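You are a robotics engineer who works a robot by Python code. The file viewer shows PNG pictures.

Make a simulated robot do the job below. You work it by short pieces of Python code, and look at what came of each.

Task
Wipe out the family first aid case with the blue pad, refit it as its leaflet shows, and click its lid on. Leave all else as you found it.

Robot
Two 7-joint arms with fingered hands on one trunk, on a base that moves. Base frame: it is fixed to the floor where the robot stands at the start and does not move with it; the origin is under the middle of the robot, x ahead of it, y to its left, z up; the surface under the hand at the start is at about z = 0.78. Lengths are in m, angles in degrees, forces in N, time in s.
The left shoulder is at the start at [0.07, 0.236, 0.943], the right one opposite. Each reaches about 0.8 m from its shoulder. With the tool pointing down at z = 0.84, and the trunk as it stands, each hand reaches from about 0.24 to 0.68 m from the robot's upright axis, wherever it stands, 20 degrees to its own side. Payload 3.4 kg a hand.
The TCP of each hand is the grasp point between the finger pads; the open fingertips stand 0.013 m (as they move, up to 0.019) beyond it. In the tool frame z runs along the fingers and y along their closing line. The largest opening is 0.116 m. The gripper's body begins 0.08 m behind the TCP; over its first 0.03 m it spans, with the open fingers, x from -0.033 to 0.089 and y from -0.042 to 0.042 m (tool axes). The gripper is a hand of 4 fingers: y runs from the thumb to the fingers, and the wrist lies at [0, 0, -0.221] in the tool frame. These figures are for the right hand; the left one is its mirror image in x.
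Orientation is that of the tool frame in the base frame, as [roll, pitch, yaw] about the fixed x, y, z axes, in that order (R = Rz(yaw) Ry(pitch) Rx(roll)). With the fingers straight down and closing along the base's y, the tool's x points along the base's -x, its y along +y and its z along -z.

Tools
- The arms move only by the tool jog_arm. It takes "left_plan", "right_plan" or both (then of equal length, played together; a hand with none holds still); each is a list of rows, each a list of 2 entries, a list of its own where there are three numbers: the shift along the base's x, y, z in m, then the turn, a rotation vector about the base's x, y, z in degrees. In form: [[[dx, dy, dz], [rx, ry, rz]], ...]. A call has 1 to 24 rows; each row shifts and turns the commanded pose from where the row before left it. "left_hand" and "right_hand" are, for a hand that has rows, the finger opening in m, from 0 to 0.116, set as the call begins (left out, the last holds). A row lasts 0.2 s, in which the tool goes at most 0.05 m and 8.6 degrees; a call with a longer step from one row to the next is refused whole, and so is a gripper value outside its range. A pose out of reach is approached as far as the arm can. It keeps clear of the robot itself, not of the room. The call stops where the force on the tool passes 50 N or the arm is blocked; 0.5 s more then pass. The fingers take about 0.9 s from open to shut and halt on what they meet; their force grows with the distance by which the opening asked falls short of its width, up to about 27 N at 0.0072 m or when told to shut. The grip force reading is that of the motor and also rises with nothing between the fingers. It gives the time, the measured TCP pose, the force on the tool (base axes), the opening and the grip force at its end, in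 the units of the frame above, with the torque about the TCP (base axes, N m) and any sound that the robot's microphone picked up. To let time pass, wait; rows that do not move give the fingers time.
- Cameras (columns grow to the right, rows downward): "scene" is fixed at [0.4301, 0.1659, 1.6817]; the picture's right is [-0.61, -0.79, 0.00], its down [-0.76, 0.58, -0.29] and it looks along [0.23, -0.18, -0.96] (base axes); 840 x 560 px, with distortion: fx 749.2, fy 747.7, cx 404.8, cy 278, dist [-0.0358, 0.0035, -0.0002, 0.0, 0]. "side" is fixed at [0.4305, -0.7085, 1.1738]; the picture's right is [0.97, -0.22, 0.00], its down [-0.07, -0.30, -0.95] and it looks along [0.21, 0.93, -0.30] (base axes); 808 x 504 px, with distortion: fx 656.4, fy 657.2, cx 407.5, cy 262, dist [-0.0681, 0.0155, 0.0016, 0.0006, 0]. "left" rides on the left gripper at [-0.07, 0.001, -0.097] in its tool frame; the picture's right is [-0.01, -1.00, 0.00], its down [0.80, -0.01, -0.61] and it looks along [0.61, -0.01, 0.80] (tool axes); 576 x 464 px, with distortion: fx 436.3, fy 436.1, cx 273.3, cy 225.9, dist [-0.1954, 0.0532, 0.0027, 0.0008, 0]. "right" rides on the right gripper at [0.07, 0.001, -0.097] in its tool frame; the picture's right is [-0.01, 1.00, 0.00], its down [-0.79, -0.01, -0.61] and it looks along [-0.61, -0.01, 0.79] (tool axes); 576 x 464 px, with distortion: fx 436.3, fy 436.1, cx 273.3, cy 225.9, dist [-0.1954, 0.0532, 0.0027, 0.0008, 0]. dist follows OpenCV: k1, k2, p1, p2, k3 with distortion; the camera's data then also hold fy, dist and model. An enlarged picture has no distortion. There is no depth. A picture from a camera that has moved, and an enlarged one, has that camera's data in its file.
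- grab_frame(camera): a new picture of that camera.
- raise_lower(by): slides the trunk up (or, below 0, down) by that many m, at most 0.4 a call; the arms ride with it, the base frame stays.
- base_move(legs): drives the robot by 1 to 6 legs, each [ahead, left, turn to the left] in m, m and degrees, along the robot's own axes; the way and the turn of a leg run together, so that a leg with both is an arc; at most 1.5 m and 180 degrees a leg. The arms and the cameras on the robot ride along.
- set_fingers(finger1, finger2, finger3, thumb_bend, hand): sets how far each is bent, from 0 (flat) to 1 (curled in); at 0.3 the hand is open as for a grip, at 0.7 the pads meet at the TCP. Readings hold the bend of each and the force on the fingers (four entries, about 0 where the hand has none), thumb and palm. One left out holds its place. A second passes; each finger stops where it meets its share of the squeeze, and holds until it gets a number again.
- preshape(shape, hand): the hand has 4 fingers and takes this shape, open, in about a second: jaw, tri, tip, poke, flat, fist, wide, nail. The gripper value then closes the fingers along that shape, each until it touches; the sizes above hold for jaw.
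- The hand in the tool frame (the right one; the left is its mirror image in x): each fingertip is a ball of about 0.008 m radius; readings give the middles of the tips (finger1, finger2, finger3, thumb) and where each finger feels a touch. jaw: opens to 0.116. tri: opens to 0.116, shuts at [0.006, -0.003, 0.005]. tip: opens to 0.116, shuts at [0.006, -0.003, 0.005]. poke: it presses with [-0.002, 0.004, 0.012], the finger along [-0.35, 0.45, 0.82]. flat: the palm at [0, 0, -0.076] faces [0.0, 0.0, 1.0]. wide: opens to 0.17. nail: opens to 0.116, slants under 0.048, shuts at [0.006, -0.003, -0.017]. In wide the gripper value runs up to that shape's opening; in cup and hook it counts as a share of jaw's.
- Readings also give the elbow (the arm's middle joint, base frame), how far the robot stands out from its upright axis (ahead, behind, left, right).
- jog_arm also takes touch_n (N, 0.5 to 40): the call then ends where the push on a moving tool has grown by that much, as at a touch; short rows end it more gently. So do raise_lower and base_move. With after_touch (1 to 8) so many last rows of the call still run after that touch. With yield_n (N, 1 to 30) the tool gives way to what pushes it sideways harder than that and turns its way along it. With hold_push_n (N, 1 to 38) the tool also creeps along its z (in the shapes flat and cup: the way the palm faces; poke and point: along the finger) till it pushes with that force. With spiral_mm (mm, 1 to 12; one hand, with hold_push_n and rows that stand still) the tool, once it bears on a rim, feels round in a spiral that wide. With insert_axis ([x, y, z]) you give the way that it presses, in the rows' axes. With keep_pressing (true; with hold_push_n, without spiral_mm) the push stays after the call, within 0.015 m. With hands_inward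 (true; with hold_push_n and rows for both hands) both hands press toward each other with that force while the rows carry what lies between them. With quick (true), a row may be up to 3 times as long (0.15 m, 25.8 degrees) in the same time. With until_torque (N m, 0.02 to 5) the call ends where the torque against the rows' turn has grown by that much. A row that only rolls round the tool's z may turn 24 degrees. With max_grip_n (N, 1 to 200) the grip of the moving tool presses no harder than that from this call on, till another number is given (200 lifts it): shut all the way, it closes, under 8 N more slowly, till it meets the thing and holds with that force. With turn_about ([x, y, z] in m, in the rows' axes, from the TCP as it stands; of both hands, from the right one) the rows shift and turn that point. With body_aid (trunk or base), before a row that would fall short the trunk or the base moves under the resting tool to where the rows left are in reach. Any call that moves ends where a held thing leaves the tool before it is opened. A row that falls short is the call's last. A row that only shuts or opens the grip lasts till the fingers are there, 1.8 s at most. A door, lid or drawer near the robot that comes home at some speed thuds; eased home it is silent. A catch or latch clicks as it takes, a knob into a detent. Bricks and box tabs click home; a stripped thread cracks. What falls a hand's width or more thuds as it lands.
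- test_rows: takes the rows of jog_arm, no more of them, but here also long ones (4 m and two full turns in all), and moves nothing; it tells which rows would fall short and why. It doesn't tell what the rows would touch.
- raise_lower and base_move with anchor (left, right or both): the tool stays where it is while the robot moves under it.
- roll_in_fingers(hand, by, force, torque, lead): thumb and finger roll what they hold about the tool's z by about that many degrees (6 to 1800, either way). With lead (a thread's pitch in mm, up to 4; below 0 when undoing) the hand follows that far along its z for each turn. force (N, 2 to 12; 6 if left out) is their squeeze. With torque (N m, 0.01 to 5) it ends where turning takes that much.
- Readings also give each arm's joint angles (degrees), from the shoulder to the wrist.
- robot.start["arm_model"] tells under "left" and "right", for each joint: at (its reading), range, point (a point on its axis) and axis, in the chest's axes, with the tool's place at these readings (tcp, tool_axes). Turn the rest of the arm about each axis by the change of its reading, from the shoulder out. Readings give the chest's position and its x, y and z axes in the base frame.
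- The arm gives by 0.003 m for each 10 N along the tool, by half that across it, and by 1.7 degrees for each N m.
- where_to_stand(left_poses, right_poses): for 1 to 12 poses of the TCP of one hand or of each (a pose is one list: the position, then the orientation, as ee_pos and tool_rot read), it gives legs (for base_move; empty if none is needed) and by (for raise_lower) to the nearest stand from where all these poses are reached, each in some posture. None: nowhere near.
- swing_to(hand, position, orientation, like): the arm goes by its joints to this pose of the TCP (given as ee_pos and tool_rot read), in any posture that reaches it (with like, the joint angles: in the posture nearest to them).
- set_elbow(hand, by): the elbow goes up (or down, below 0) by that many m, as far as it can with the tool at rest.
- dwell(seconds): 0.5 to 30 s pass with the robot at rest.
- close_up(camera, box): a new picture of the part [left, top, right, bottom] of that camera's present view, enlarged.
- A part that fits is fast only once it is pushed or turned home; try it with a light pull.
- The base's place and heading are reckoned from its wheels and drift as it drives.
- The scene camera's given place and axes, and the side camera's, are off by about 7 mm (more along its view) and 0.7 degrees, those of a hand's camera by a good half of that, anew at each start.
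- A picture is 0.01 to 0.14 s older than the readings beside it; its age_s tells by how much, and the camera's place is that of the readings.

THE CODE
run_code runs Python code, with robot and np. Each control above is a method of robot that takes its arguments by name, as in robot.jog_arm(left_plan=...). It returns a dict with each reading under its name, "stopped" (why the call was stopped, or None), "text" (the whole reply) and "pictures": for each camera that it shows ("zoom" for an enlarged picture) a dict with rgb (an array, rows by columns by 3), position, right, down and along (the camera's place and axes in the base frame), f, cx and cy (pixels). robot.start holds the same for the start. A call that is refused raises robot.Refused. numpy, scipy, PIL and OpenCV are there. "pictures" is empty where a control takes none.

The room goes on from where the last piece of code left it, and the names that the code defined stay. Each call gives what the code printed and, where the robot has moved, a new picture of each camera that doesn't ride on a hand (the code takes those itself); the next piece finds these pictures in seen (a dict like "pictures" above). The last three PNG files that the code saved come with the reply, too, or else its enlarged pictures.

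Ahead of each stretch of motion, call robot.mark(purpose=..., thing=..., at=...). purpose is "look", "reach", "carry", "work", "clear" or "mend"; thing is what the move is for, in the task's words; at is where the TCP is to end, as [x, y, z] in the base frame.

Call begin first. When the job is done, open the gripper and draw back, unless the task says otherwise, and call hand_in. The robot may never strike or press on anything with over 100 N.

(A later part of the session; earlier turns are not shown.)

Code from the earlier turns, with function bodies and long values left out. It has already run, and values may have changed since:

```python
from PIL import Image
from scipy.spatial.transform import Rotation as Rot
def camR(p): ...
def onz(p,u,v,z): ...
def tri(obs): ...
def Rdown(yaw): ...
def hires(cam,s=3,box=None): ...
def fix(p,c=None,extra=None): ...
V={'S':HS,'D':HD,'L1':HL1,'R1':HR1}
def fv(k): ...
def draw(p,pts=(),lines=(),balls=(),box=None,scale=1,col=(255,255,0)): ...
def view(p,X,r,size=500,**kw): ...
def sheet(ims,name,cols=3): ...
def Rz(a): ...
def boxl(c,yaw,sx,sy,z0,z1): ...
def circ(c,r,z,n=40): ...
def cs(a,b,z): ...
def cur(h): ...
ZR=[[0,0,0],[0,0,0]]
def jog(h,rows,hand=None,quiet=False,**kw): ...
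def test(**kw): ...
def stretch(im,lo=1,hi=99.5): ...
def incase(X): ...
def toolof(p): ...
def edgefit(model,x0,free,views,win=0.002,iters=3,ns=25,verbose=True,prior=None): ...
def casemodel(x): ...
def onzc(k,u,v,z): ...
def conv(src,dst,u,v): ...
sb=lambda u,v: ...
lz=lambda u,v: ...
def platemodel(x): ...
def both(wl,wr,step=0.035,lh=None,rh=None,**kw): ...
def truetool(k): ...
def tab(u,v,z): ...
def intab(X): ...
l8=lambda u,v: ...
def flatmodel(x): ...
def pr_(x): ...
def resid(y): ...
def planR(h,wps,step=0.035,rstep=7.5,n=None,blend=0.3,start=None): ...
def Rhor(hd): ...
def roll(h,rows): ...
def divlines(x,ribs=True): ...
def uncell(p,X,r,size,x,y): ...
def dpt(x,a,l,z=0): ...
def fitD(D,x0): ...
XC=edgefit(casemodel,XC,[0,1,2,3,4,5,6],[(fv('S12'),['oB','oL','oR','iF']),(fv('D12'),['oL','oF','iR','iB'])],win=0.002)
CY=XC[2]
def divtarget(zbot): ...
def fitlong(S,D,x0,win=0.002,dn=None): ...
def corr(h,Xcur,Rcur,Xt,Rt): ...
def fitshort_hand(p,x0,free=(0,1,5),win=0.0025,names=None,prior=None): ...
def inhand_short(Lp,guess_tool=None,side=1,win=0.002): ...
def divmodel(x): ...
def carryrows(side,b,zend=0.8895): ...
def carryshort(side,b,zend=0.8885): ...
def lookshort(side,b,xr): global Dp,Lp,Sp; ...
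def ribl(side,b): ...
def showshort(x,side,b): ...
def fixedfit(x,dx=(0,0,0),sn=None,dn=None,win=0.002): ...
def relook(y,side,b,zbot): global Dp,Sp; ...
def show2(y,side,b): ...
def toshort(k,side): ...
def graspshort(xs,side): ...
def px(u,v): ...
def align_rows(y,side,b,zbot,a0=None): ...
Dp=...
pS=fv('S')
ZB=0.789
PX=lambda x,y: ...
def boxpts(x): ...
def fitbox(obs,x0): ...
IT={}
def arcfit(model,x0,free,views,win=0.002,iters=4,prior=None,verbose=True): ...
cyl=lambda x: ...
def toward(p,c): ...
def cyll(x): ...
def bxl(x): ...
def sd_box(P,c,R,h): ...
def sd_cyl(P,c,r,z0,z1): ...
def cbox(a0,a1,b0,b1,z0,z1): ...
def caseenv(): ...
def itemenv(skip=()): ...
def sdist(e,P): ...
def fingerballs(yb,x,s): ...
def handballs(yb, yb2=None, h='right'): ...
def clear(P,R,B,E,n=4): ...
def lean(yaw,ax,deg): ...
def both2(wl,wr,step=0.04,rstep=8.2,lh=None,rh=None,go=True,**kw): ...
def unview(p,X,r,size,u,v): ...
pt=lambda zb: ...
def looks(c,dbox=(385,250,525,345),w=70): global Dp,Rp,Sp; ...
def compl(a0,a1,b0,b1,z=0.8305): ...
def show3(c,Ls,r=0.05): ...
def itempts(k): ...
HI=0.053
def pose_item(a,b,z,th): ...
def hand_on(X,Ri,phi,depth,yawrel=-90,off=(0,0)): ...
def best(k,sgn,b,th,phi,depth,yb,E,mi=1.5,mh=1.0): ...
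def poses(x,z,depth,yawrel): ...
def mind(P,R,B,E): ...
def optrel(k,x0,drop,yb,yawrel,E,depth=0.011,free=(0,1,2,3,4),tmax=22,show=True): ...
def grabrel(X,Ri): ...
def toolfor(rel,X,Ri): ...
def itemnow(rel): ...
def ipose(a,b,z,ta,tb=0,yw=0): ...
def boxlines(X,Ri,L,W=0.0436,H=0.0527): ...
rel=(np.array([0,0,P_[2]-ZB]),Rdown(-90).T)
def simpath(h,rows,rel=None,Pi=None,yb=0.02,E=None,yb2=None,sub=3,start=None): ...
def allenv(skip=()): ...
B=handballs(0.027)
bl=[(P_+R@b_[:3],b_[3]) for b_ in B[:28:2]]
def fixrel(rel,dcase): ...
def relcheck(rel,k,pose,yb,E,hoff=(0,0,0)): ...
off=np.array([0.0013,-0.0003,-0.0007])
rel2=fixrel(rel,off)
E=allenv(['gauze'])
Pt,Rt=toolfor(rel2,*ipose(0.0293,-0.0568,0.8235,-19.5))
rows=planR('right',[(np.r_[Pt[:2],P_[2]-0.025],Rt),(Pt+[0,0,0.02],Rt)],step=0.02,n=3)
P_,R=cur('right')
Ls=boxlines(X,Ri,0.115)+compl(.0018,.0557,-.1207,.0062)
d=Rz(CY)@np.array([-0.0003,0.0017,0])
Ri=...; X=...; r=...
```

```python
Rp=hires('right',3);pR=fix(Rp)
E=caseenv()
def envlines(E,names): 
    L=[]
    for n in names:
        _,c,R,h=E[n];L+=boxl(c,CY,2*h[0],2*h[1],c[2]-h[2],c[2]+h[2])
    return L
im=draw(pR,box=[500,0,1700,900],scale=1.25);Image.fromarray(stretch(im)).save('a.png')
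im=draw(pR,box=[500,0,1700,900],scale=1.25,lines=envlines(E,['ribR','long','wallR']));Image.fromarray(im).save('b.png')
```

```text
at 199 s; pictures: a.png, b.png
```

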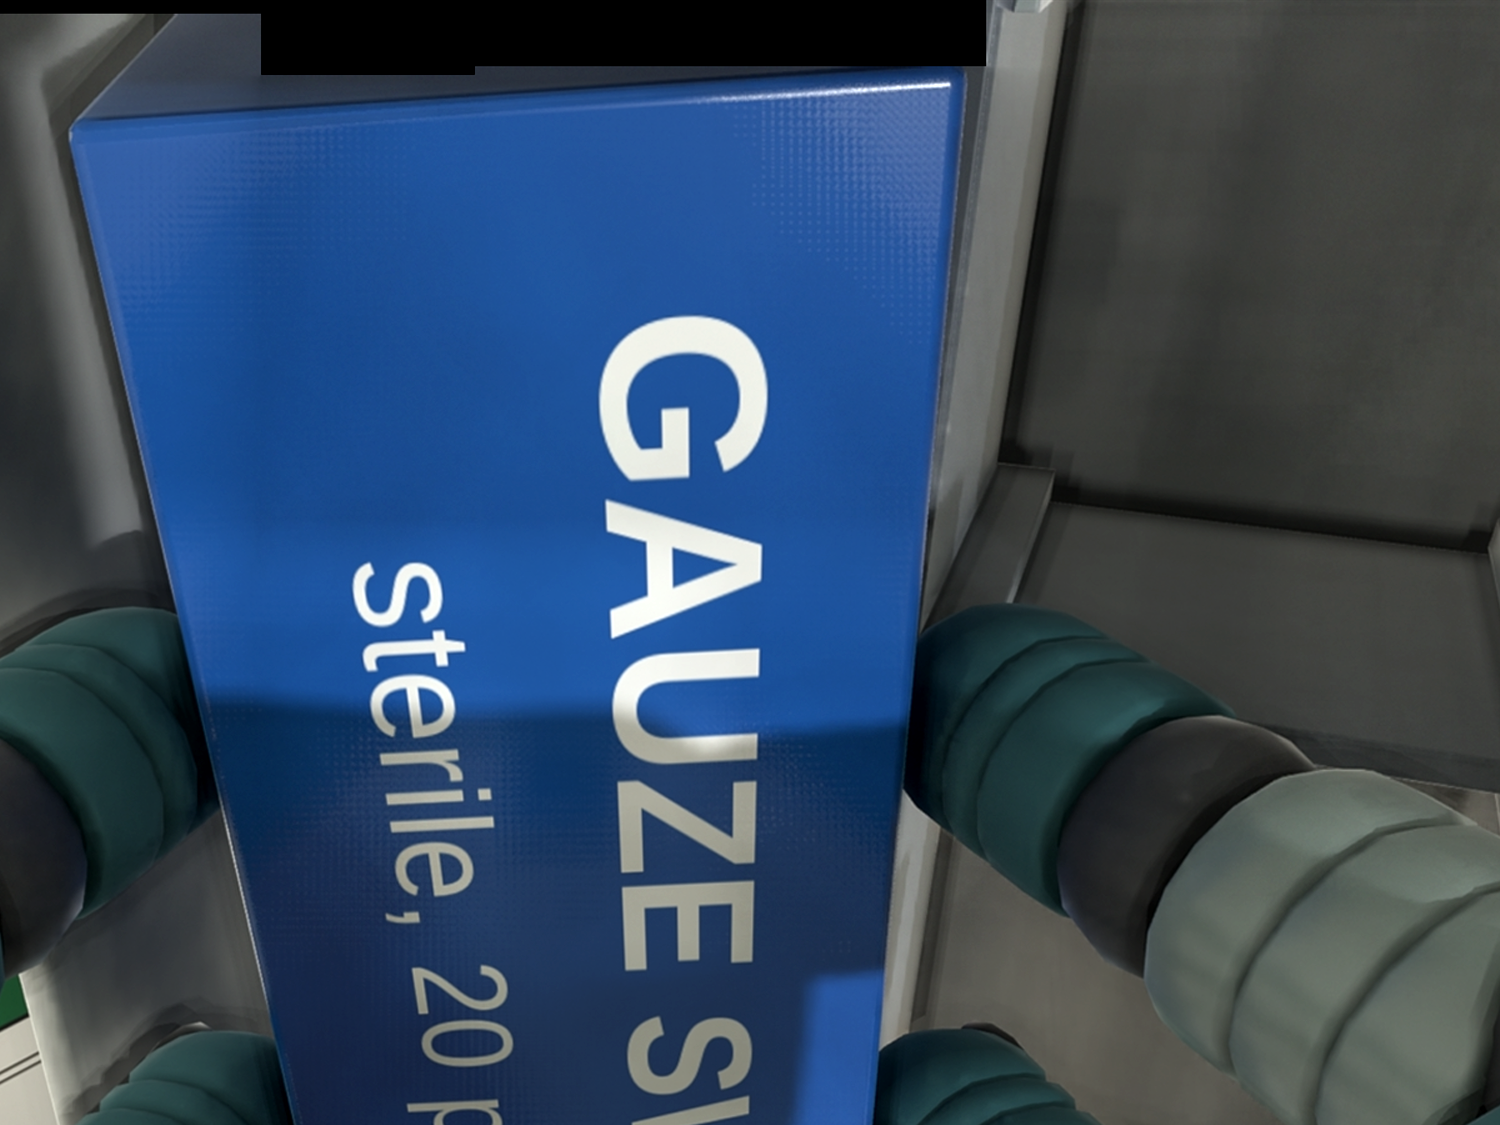

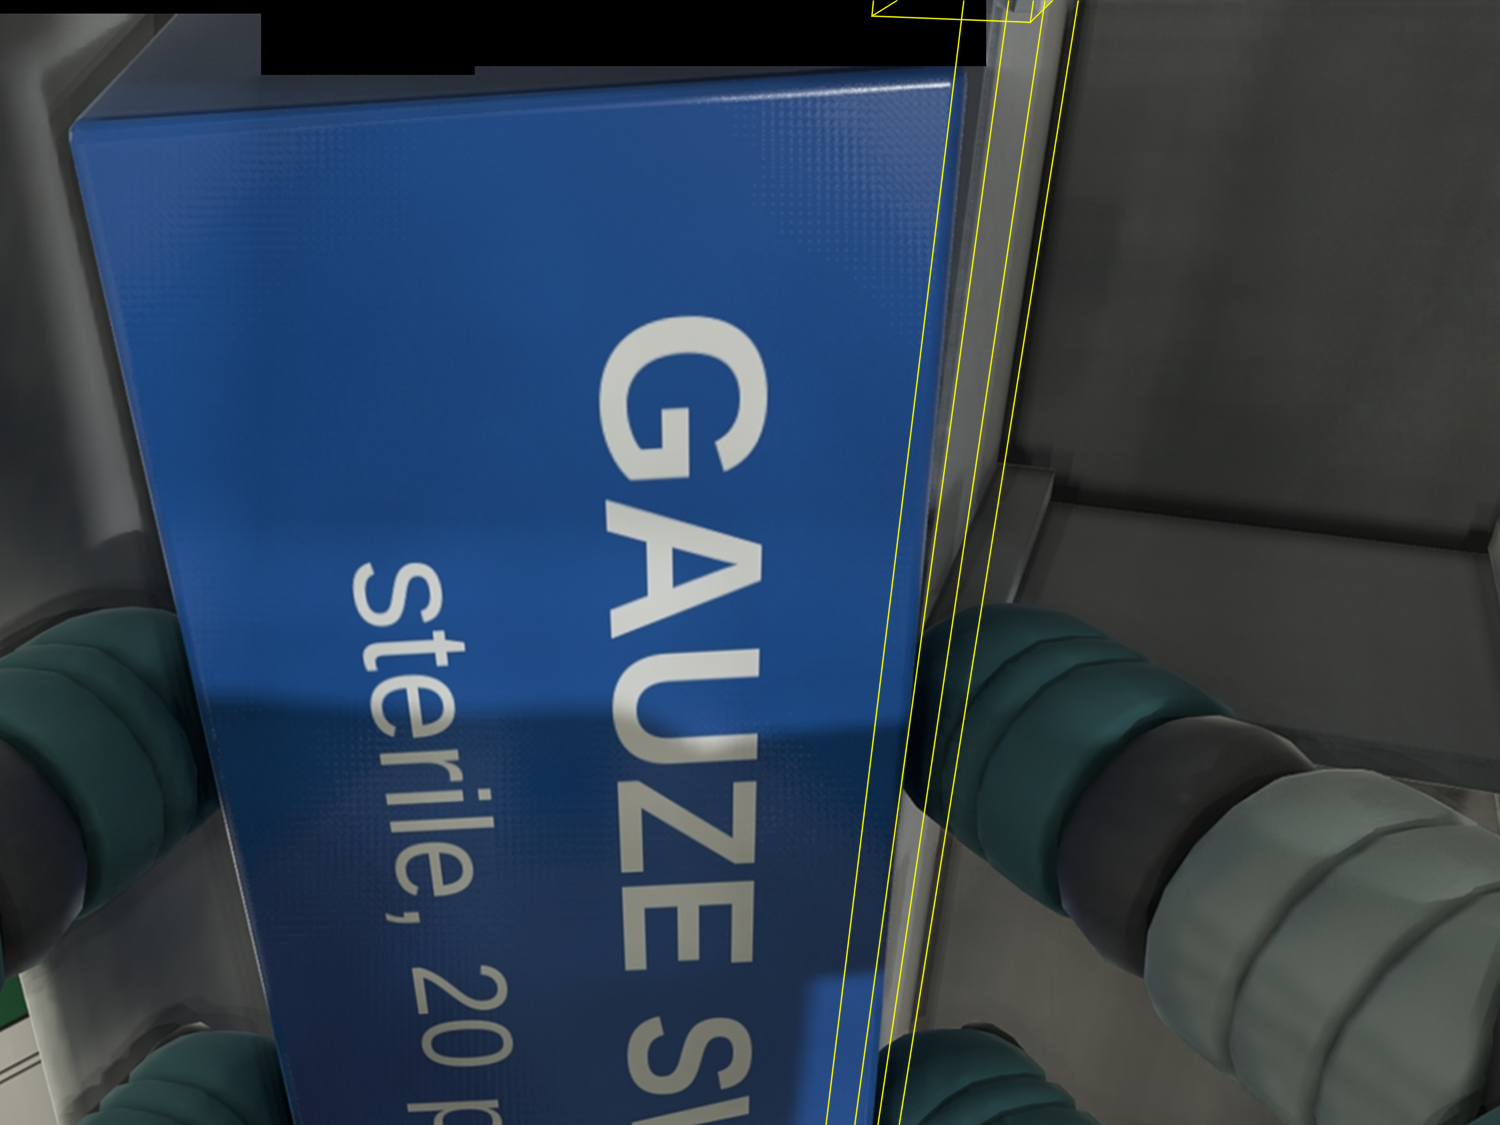

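```python
def gbox(x):
    X,Ri=ipose(*x[:6]);L,W,H=x[6:9];f=lambda i,j,k:X+Ri@np.array([i*W/2,j*L/2,k*H]);M={}
    for k,z in(('t',1),('b',0)):
        M[k+'F']=(f(-1,-1,z),f(-1,1,z));M[k+'B']=(f(1,-1,z),f(1,1,z));M[k+'L']=(f(-1,1,z),f(1,1,z));M[k+'R']=(f(-1,-1,z),f(1,-1,z))
    for n,i,j in(('FR',-1,-1),('FL',-1,1),('BR',1,-1),('BL',1,1)):M[n]=(f(i,j,1),f(i,j,0))
    return M
x0=[0.032,-0.0565,0.8255,-19.5,0,1.5,0.115,0.0436,0.0527]
xg=edgefit(gbox,x0,[0,1,2,3,4,5],[(fix(Sp),[('tL',0.1,0.9),('tF',0.8,0.97),('tB',0.8,0.97)]),(fix(Dp),[('tF',0.2,0.9),('tL',0.1,0.8),('tR',0.4,0.9),('BR',0.05,0.3)])],win=0.003,iters=5,ns=10,prior=[.004,.004,.004,3,2,2,1,1,1])
print(xg.round(4))
X,Ri=ipose(*xg[:6]);Pi=itempts('gauze');print(clear(X,Ri,np.c_[Pi,np.zeros(len(Pi))],caseenv(),6))
print({n:[(incase(v)*1000).round(1) for v in gbox(xg)[n]] for n in('FR','FL','BR','BL')})
Ls=boxlines(X,Ri,0.115)+envlines(caseenv(),['b2r','b2w'])
sheet([view(fix(Sp),X+Ri@np.array([0,0.05,0.04]),0.04,760,lines=Ls),view(fix(Dp),X+[0,0,0.05],0.05,760,lines=Ls)],'a.png',2)
```

```text
{'sc:tL': (10, -0.02, 0.36), 'sc:tF': (10, -0.13, 0.03), 'sc:tB': (10, 0.07, 0.19), 'si:tF': (10, 0.27, 0.33), 'si:tL': (10, -0.05, 0.54), 'si:tR': (10, -0.28, 0.49), 'si:BR': (4, 0.19, 0.2)}
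[  0.0291  -0.0567   0.8236 -16.0607   1.2169   2.3794   0.115    0.0436   0.0527]
{'ribR': -0.0, 'long': 0.3, 'b2w': 2.2, 'b2r': 2.7, 'wallB': 3.6, 'f2r': 4.3}
{'FR': [array([  -4.3, -114. ,  870.1]), array([  10.3, -115.1,  819.4])], 'FL': [array([ -8.6,   0.9, 866.3]), array([  6. ,  -0.2, 815.7])], 'BR': [array([  37.6, -112.1,  882.1]), array([  52.1, -113.2,  831.4])], 'BL': [array([ 33.3,   2.8, 878.3]), array([ 47.9,   1.7, 827.7])]}
at 199 s; pictures: a.png
```

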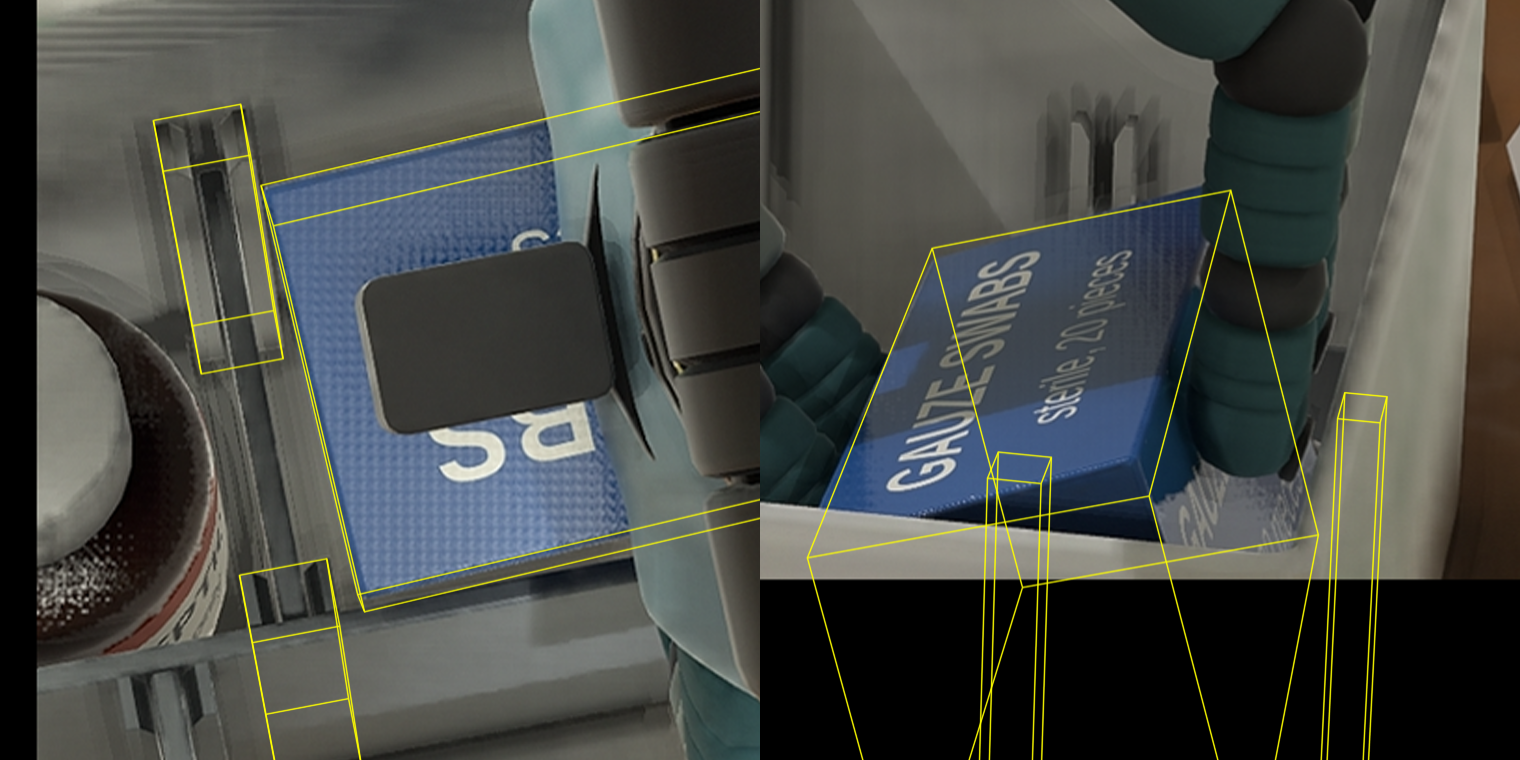

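```python
robot.mark(purpose='mend',thing='gauze box',at=(cur('right')[0]+Rz(CY)@np.array([0.008,0,0.028])).round(3).tolist())
A=lambda a,b,z:(Rz(CY)@np.array([a,b,z])/1000).tolist()
rows=[[A(0,0,4),[0,0,0]],[A(1,0,4),[0,0,0]],[A(3,0,4),[0,0,0]],[A(4,0,3),[0,0,0]],[A(1,0,6),[0,0,0]],[A(0,0,8),[0,0,0]]]
r=jog('right',rows);print(r['right_finger forces'])
X,Ri=ipose(0.029,-0.057,0.7848,0);looks(X+[0,0,0.05],dbox=(375,235,535,345),w=70)
show3(X+[0,0,0.05],boxlines(X,Ri,0.115),0.075)
```

```text
t=201.1 stopped=None
 right: p=[ 0.6693 -0.0249  0.8997] rot=[-160.3, 0.1, -116.9] F=[-0.4, -0.3, -0.3] T=[-0.01, -0.01, 0.01] gap=0.046 grip=0.0 q=[82.1, 28.8, -98.1, 102.0, -119.5, 78.5, 89.0]
  ! ["right joints allow a turn about the tool's z of: [110.0, -270.0]"]
[0.0, 0.1, 0.0, 0.0, 0.0, 0.0]
at 201 s; pictures: scene, side, a.png
```

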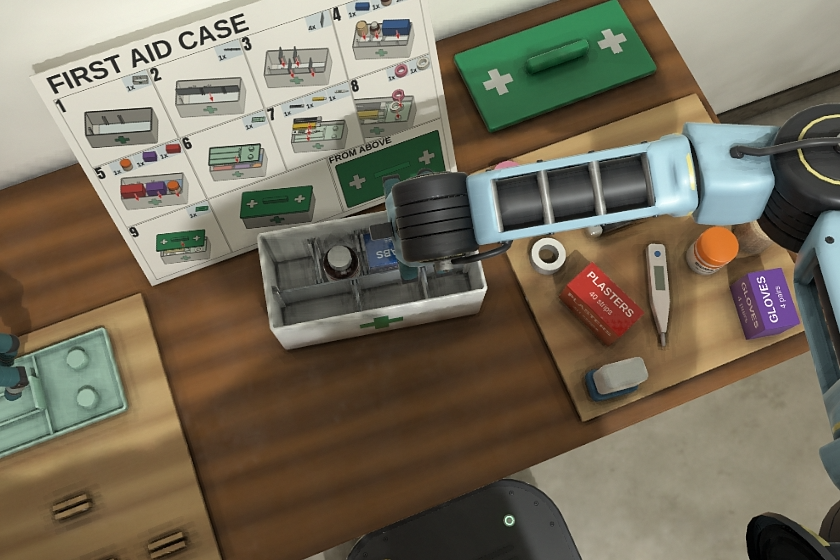

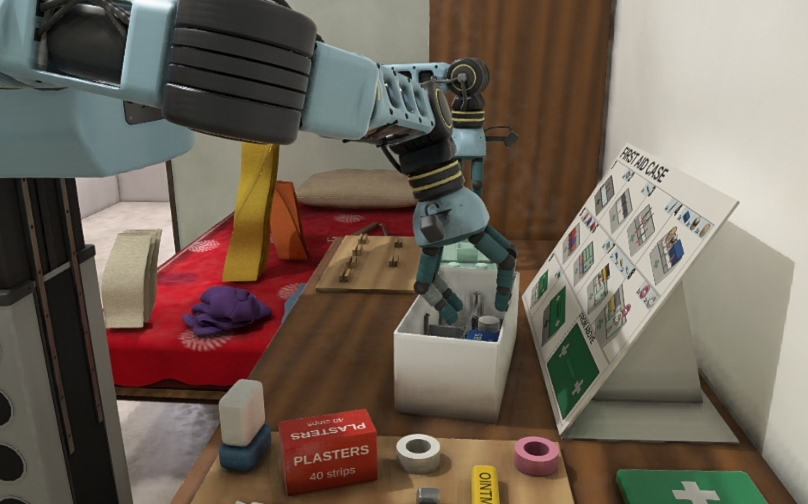

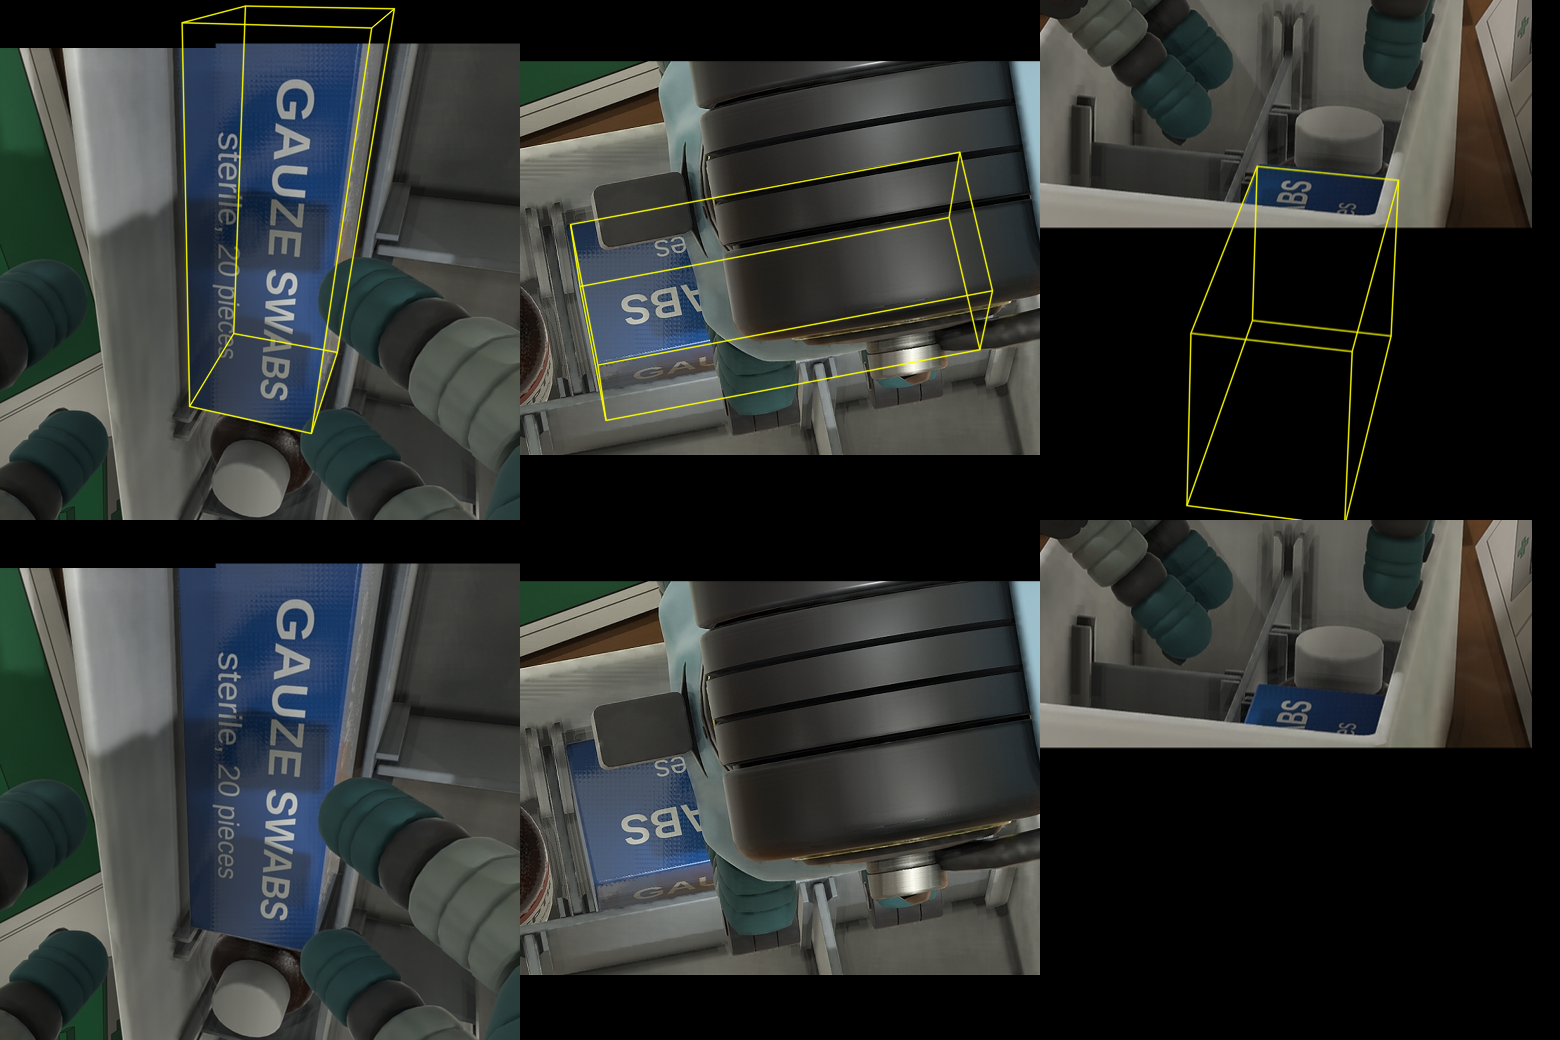

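```python
IT['gauze']=np.r_[cs(0.029,-0.057,0)[:2],CY+90,0.115,0.0436,0.0527,0.7848]
P_,R=cur('right')
gr=np.array([*IT['roll'][:2],0.8355])
for yaw in(243,255,265): print(yaw,clear(gr,Rdown(yaw),handballs(0.031),itemenv(['roll'])))
robot.mark(purpose='reach',thing='bandage roll',at=gr.round(3).tolist())
rows=planR('right',[(P_+[-0.005,-0.005,0.035],None),(gr+[0.02,0.035,0.085],250),(gr+[0,0,0.04],250)],step=0.042,rstep=8);test(right_plan=rows);simpath('right',rows,yb=0.031,E=allenv())
r=jog('right',rows)
V['R36']=hires('right',2);pR=fv('R36');P_,R=cur('right');x=IT['roll']
V['S36']=hires('scene',6,[245,185,500,360])
sheet([view(pR,[*x[:2],0.83],0.06,700,lines=cyll(x),balls=[(P_+R@np.array(t_),0.008) for t_ in r['right_fingertips']]),view(fv('S36'),cs(0,0,0.84),0.14,700,lines=[np.array(v) for v in casemodel(XC).values()][:8])],'a.png',2)
```

```text
243 {'gloves': 10.6, 'jar': 21.3, 'plasters': 160.0, 'gauze': 332.2}
255 {'gloves': 8.1, 'jar': 28.9, 'plasters': 168.6, 'gauze': 334.1}
265 {'gloves': 7.5, 'jar': 23.3, 'plasters': 168.6, 'gauze': 331.5}
every row is in reach
right fingertips at the last pose, as now bent (base frame): [[0.388, -0.393, 0.871], [0.402, -0.358, 0.871], [0.458, -0.379, 0.871], [0.446, -0.415, 0.871]]
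0:wallB 25; 1:wallR 32; 2:wallR 31; 3:wallR 30; 4:wallR 50; 5:plasters 69; 6:plasters 68; 7:plasters 71; 8:jar 66; 9:jar 66; 10:jar 61; 11:roll 33; 12:roll 23
t=205.0 stopped=None
 right: p=[ 0.4231 -0.386   0.8761] rot=[179.8, -0.2, -110.1] F=[-1.1, -0.7, 0.9] T=[0.0, -0.04, -0.01] gap=0.0465 grip=0.0 q=[77.0, 93.5, -96.3, 102.5, -93.7, 71.2, 13.4]
  ! ["right joints allow a turn about the tool's z of: [150.0, -180.0]"]
at 205 s; pictures: scene, side, a.png
```

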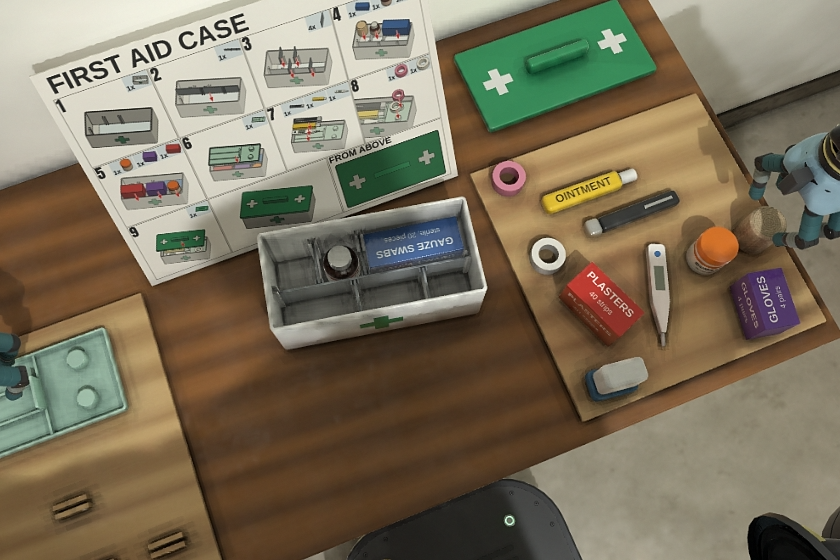

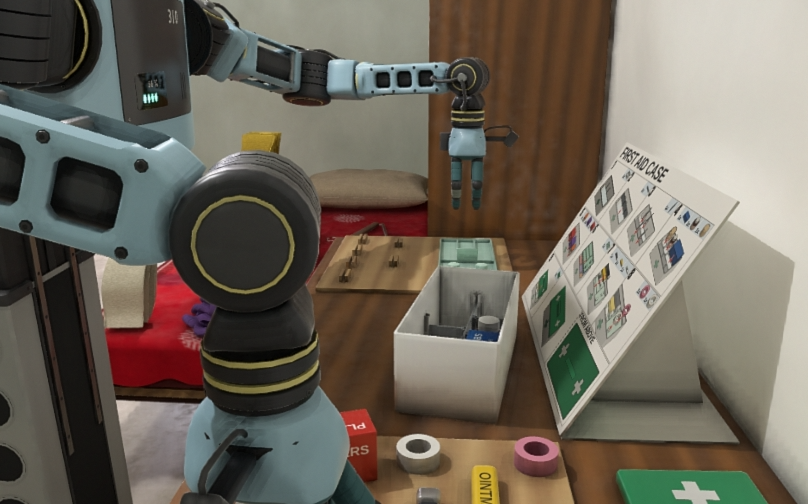

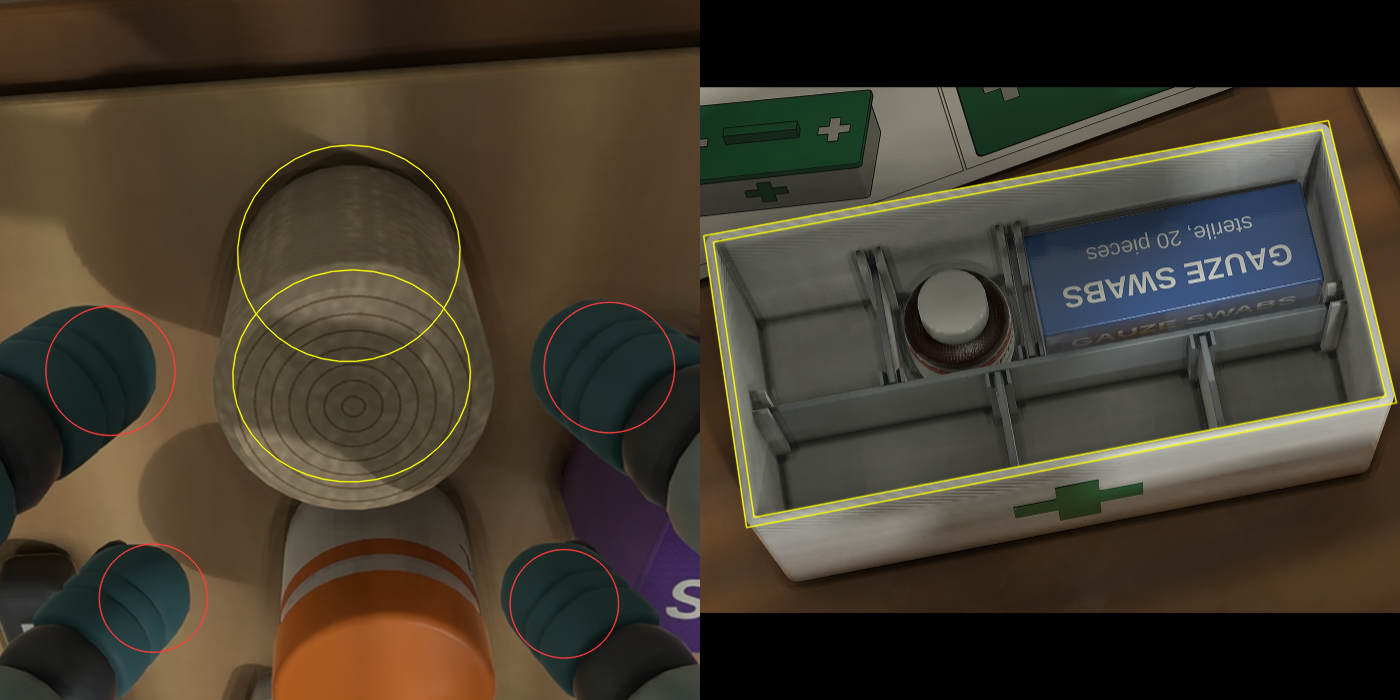

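```python
for k in['R30','R31','R32','R33','R34','R35','R36']:
    p=fv(k);P_,R=toolof(p);C=camR(p)
    print(k,(R.T@(p['position']-P_)*1000).round(1),Rot.from_matrix(C@R).as_euler('xyz',degrees=True).round(2))
print(r['right_fingertips'],r['right_ee_pos'],r['right_tool_rot'])
g=robot.grab_frame(camera='right');print([k for k in g.keys()]);print(g['text'][:900])
```

```text
R30 [ 72.9  -2.2 -97.8] [ -0.9   37.37 -90.65]
R31 [ 71.4  -0.4 -97.4] [ -0.74  37.3  -90.63]
R32 [ 73.5   1.3 -98.6] [ -0.92  37.42 -90.61]
R33 [ 73.    1.7 -97.9] [ -0.89  37.46 -90.7 ]
R34 [ 73.2   1.8 -97.4] [ -0.8   37.43 -90.68]
R35 [ 70.7   0.2 -98.1] [ -0.78  37.3  -90.61]
R36 [ 72.6  -1.3 -97.5] [ -1.08  37.43 -90.85]
[[0.0192, 0.0311, 0.0042], [-0.0192, 0.0309, 0.0036], [-0.018, -0.0297, 0.0037], [0.0191, -0.0303, 0.0043]] [0.4231, -0.386, 0.8761] [179.8, -0.2, -110.1]
['stopped', 'text', 'taken', 'pictures']
taken
at 205 s; pictures: none, as the robot has not moved
```

```python
MOUNT={}
for h in('left','right'):
    ps=[fix(v) for k,v in V.items() if v.get('cam')==h and 'tcp' in v]
    T_=np.array([toolof(p)[1].T@(p['position']-toolof(p)[0]) for p in ps]);Q=Rot.from_matrix(np.array([camR(p)@toolof(p)[1] for p in ps]))
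    MOUNT[h]=(np.median(T_,0),Q.mean().as_matrix());print(h,len(ps),(np.median(T_,0)*1000).round(1),(T_.std(0)*1000).round(1))
MOUNT['right']=(np.array([0.0724,0.0002,-0.0978]),MOUNT['right'][1])
def hfix(p):
    P_,R=toolof(p);t,C=MOUNT[p['cam']];q=dict(p);q['position']=P_+R@t;q['right'],q['down'],q['along']=C@R.T;return q
pR=hfix(V['R36']);P_,R=cur('right')
o=unview(fv('R36'),[*IT['roll'][:2],0.83],0.06,700,353,406)
X,e=tri([(pR,*o[1:]),(pS,*PX(1005,592))]);print(X,e,onz(pR,*o[1:],0.8425))
x=np.r_[X[:2],0.0191,X[2]-ZB,0.023]
sheet([view(pR,[*x[:2],0.83],0.06,700,lines=cyll(x)+[circ(x,0.023,X[2]-0.004)],balls=[(P_+R@np.array(t_),0.008) for t_ in r['right_fingertips']])],'a.png',1)
```

```text
left 11 [-72.7   5.3 -94.6] [0.6 0.7 0.7]
right 14 [ 72.2   0.1 -97.5] [1.4 1.1 1. ]
[ 0.422  -0.3838  0.8451] [0.0003 0.0003] [ 0.4222 -0.3823  0.8425]
at 205 s; pictures: a.png
```

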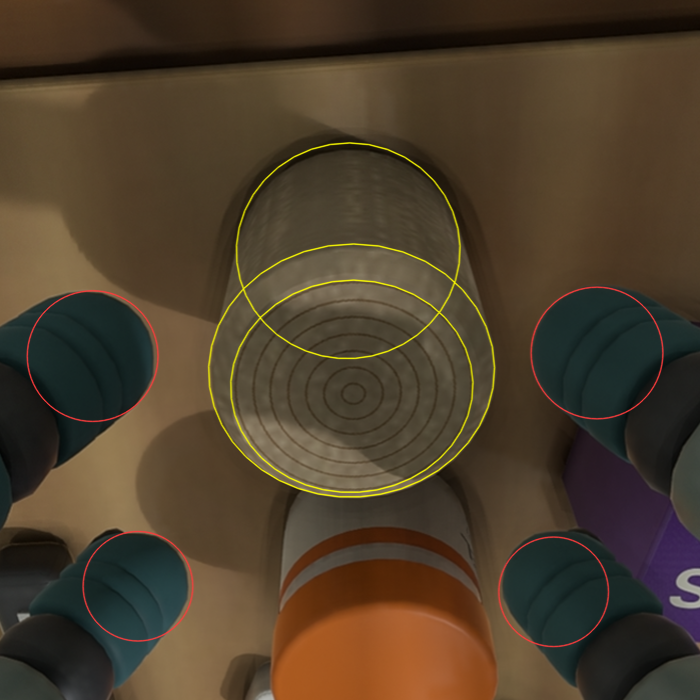

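```python
IT['roll']=np.array([0.422,-0.3836,0.0191,0.0553,0.0227]);gr=np.array([0.422,-0.3836,0.8365])
r=jog('right',planR('right',[(gr+[0,0,0.015],250),(gr,250)],step=0.02))
r=jog('right',[ZR,ZR],hand=0.012,max_grip_n=10);print(r['right_fingertips'],r['right_finger forces'])
V['R37']=hires('right',2);pR=hfix(V['R37']);P_,R=cur('right');x=IT['roll']
sheet([view(pR,[*x[:2],0.83],0.06,700,lines=cyll(x),balls=[(P_+R@np.array(t_),0.008) for t_ in r['right_fingertips']])],'a.png',1)
```

```text
t=206.2 stopped=None
 right: p=[ 0.4224 -0.3839  0.8364] rot=[179.9, 0.4, -110.2] F=[-0.2, -0.5, 0.8] T=[0.03, -0.01, -0.01] gap=0.0465 grip=0.1 q=[72.9, 90.5, -99.0, 99.6, -94.1, 64.2, 13.6]
  ! ["right joints allow a turn about the tool's z of: [150.0, -180.0]"]
t=207.5 stopped=None
 right: p=[ 0.4225 -0.3837  0.8361] rot=[-180.0, 0.3, -110.2] F=[-0.8, -0.1, 0.1] T=[0.04, 0.01, -0.01] gap=0.0308 grip=6.6 q=[72.9, 90.5, -99.1, 99.6, -94.2, 64.2, 13.7]
  ! ["right joints allow a turn about the tool's z of: [150.0, -180.0]"]
[[0.0187, 0.0217, 0.0042], [-0.0191, 0.0217, 0.0037], [-0.0195, -0.0207, 0.0045], [0.0185, -0.0224, 0.0037]] [6.2, 5.0, 5.0, 0.0, 5.5, 0.1]
at 208 s; pictures: scene, side, a.png
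```

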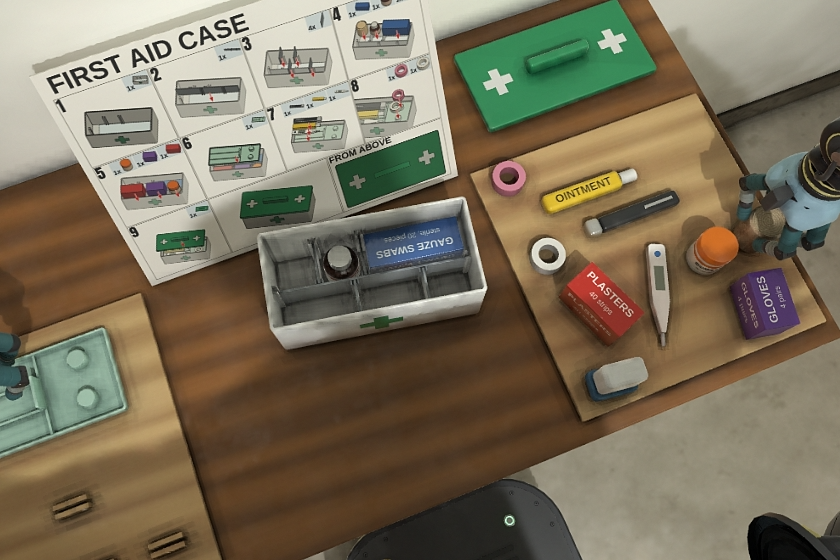

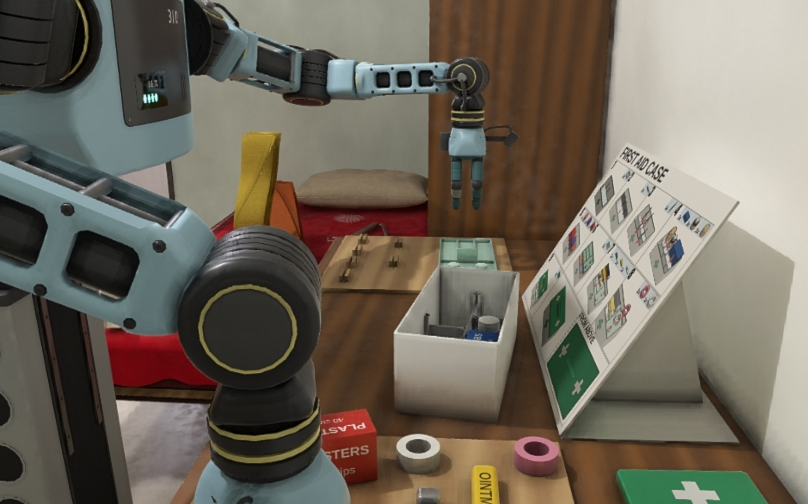

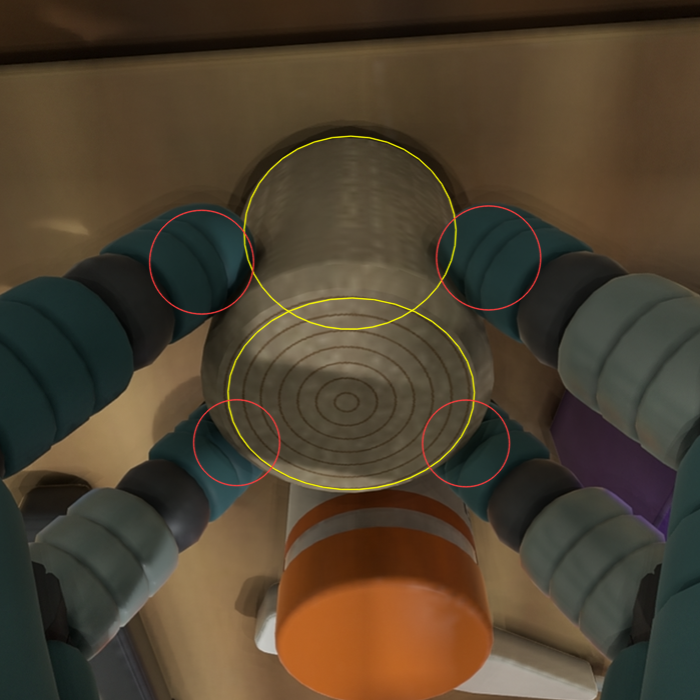

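```python
P_,R=cur('right');rel=(np.array([0,0,P_[2]-ZB]),Rdown(-90).T);print(rel[0])
def itempts(k):
    if k in('roll','jar'):
        r_=0.0229 if k=='roll' else 0.0225
        return np.array([[(r_-(0.002 if(z==0 and k=='roll') else 0))*np.cos(t),(r_-(0.002 if(z==0 and k=='roll') else 0))*np.sin(t),z] for t in np.linspace(0,2*np.pi,37)[:-1] for z in np.linspace(0,0.052,27)])
    L,W=IT[k][3],0.0436
    return np.array([[sx*W/2,y,z] for sx in(-1,1) for y in np.linspace(-L/2,L/2,25) for z in np.linspace(0,0.052,27)]+[[x,sy*L/2,z] for sy in(-1,1) for x in np.linspace(-W/2,W/2,15) for z in np.linspace(0,0.052,14)])
E=allenv(['roll']);dep=HI-(rel[0][2]-0.004)
for tm in(13,16):
  for drop in(0.038,0.042,0.046):
    optrel('roll',[0.028,0.0925,-tm+1,-3,0],drop,0.026,-90,E,depth=dep,tmax=tm,free=(0,1,2,3))
```

```text
[0.     0.     0.0471]
roll 0.038 [ 27.   93.7 -13.   -0.9   0. ] {'long': 0.2, 'wallL': 4.2, 'ribL': 4.2} {'wallB': -0.3, 'wallL': -0.3, 'ribL': 6.1}
roll 0.042 [ 27.7  92.4 -13.   -0.9   0. ] {'long': 1.6, 'b1': 3.2, 'wallL': 5.5} {'wallB': 1.1, 'wallL': 1.1, 'ribL': 10.1}
roll 0.046 [ 27.7  90.8 -12.8  -0.1   0. ] {'long': 2.5, 'b1': 2.5, 'b1r': 6.0} {'wallB': 2.0, 'wallL': 2.0, 'ribL': 14.0}
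roll 0.038 [ 29.3  91.  -16.    0.    0. ] {'long': 1.6, 'b1': 1.9, 'wallB': 5.0} {'wallB': 1.1, 'wallL': 1.3, 'ribL': 4.6}
roll 0.042 [ 29.3  92.2 -15.9  -1.9   0. ] {'long': 2.7, 'b1': 3.0, 'wallB': 4.9} {'wallB': 2.2, 'wallL': 2.2, 'ribL': 8.9}
roll 0.046 [ 29.   92.6 -15.6  -3.4   0. ] {'long': 3.5, 'b1': 3.5, 'wallB': 5.2} {'wallB': 3.0, 'wallL': 3.0, 'ribL': 13.5}
at 208 s; pictures: none, as the robot has not moved
```

```python
tgt=[0.0286,0.0922,0.8258,-14.5,-1.5]
Pt,Rt=toolfor(rel,*ipose(tgt[0],tgt[1],0.872,*tgt[3:]))
robot.mark(purpose='carry',thing='bandage roll',at=(Pt-[0,0,0.046]).round(3).tolist())
rows=[[[0,0,0.006],[0,0,0]]]+planR('right',[(P_+[0,0,0.085],None),(np.array([0.55,-0.17,0.958]),246),(Pt+[-0.008,-0.016,0.036],Rt),(Pt,Rt)],step=0.04,rstep=7.5,start=(P_+[0,0,0.006],R))
test(right_plan=rows);simpath('right',rows,rel,itempts('roll'),0.022,allenv(['roll']))
r=jog('right',rows);print(r['right_fingertips'],r['right_finger forces'])
def cyllines(X,Ri,r_,zs): return [[X+Ri@np.array([r_*np.cos(t),r_*np.sin(t),z]) for t in np.linspace(0,2*np.pi,40)] for z in zs]
X,Ri=itemnow(rel);print(incase(X));looks(X+[0,0,0.01],dbox=(400,235,535,325),w=70)
def show3(c,Ls,r=0.05): sheet([view(q,c,r,520,lines=Ls) for q in(hfix(Rp),fix(Sp),fix(Dp))]+[view(q,c,r,520) for q in(hfix(Rp),fix(Sp),fix(Dp))],'a.png',3)
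show3(X+[0,0,0.015],cyllines(X,Ri,0.0227,(0.003,0.051))+compl(.0018,.0557,.0662,.1207),0.055)
```

```text
every row is in reach
right fingertips at the last pose, as now bent (base frame): [[0.704, 0.1, 0.907], [0.722, 0.134, 0.908], [0.758, 0.115, 0.918], [0.742, 0.081, 0.918]]
0:gloves 15|jar 22; 1:jar 20|jar 22; 2:jar 35|jar 22; 3:jar 60|jar 27; 4:jar 73|jar 39; 5:jar 78|jar 44; 6:jar 85|jar 52; 7:plasters 96|plasters 64; 8:plasters 97|plasters 63; 9:wallR 97|plasters 67; 10:wallR 73|wallR 47; 11:wallR 62|wallR 28; 12:wallR 60|wallR 27; 13:wallR 61|wallR 30; 14:wallF 69|wallB 38; 15:wallB 69|wallB 36; 16:wallB 68|wallB 34; 17:wallL 37|wallB 13; 18:wallL 21|wallB 5
t=212.8 stopped=None
 right: p=[0.7319 0.1067 0.9164] rot=[-165.5, 1.3, -116.9] F=[-0.5, 0.1, 0.5] T=[0.01, -0.03, 0.01] gap=0.0298 grip=7.4 q=[83.9, -1.0, -96.1, 69.4, -108.2, 78.9, 84.1]
  ! ["right joints allow a turn about the tool's z of: [90.0, -250.0]"]
[[0.0192, 0.0211, 0.0043], [-0.0191, 0.0217, 0.0037], [-0.0195, -0.0207, 0.0045], [0.0187, -0.0205, 0.0041]] [6.1, 6.1, 6.3, 0.0, 7.1, 0.0]
[0.0304 0.0913 0.8708]
at 213 s; pictures: scene, side, a.png
```

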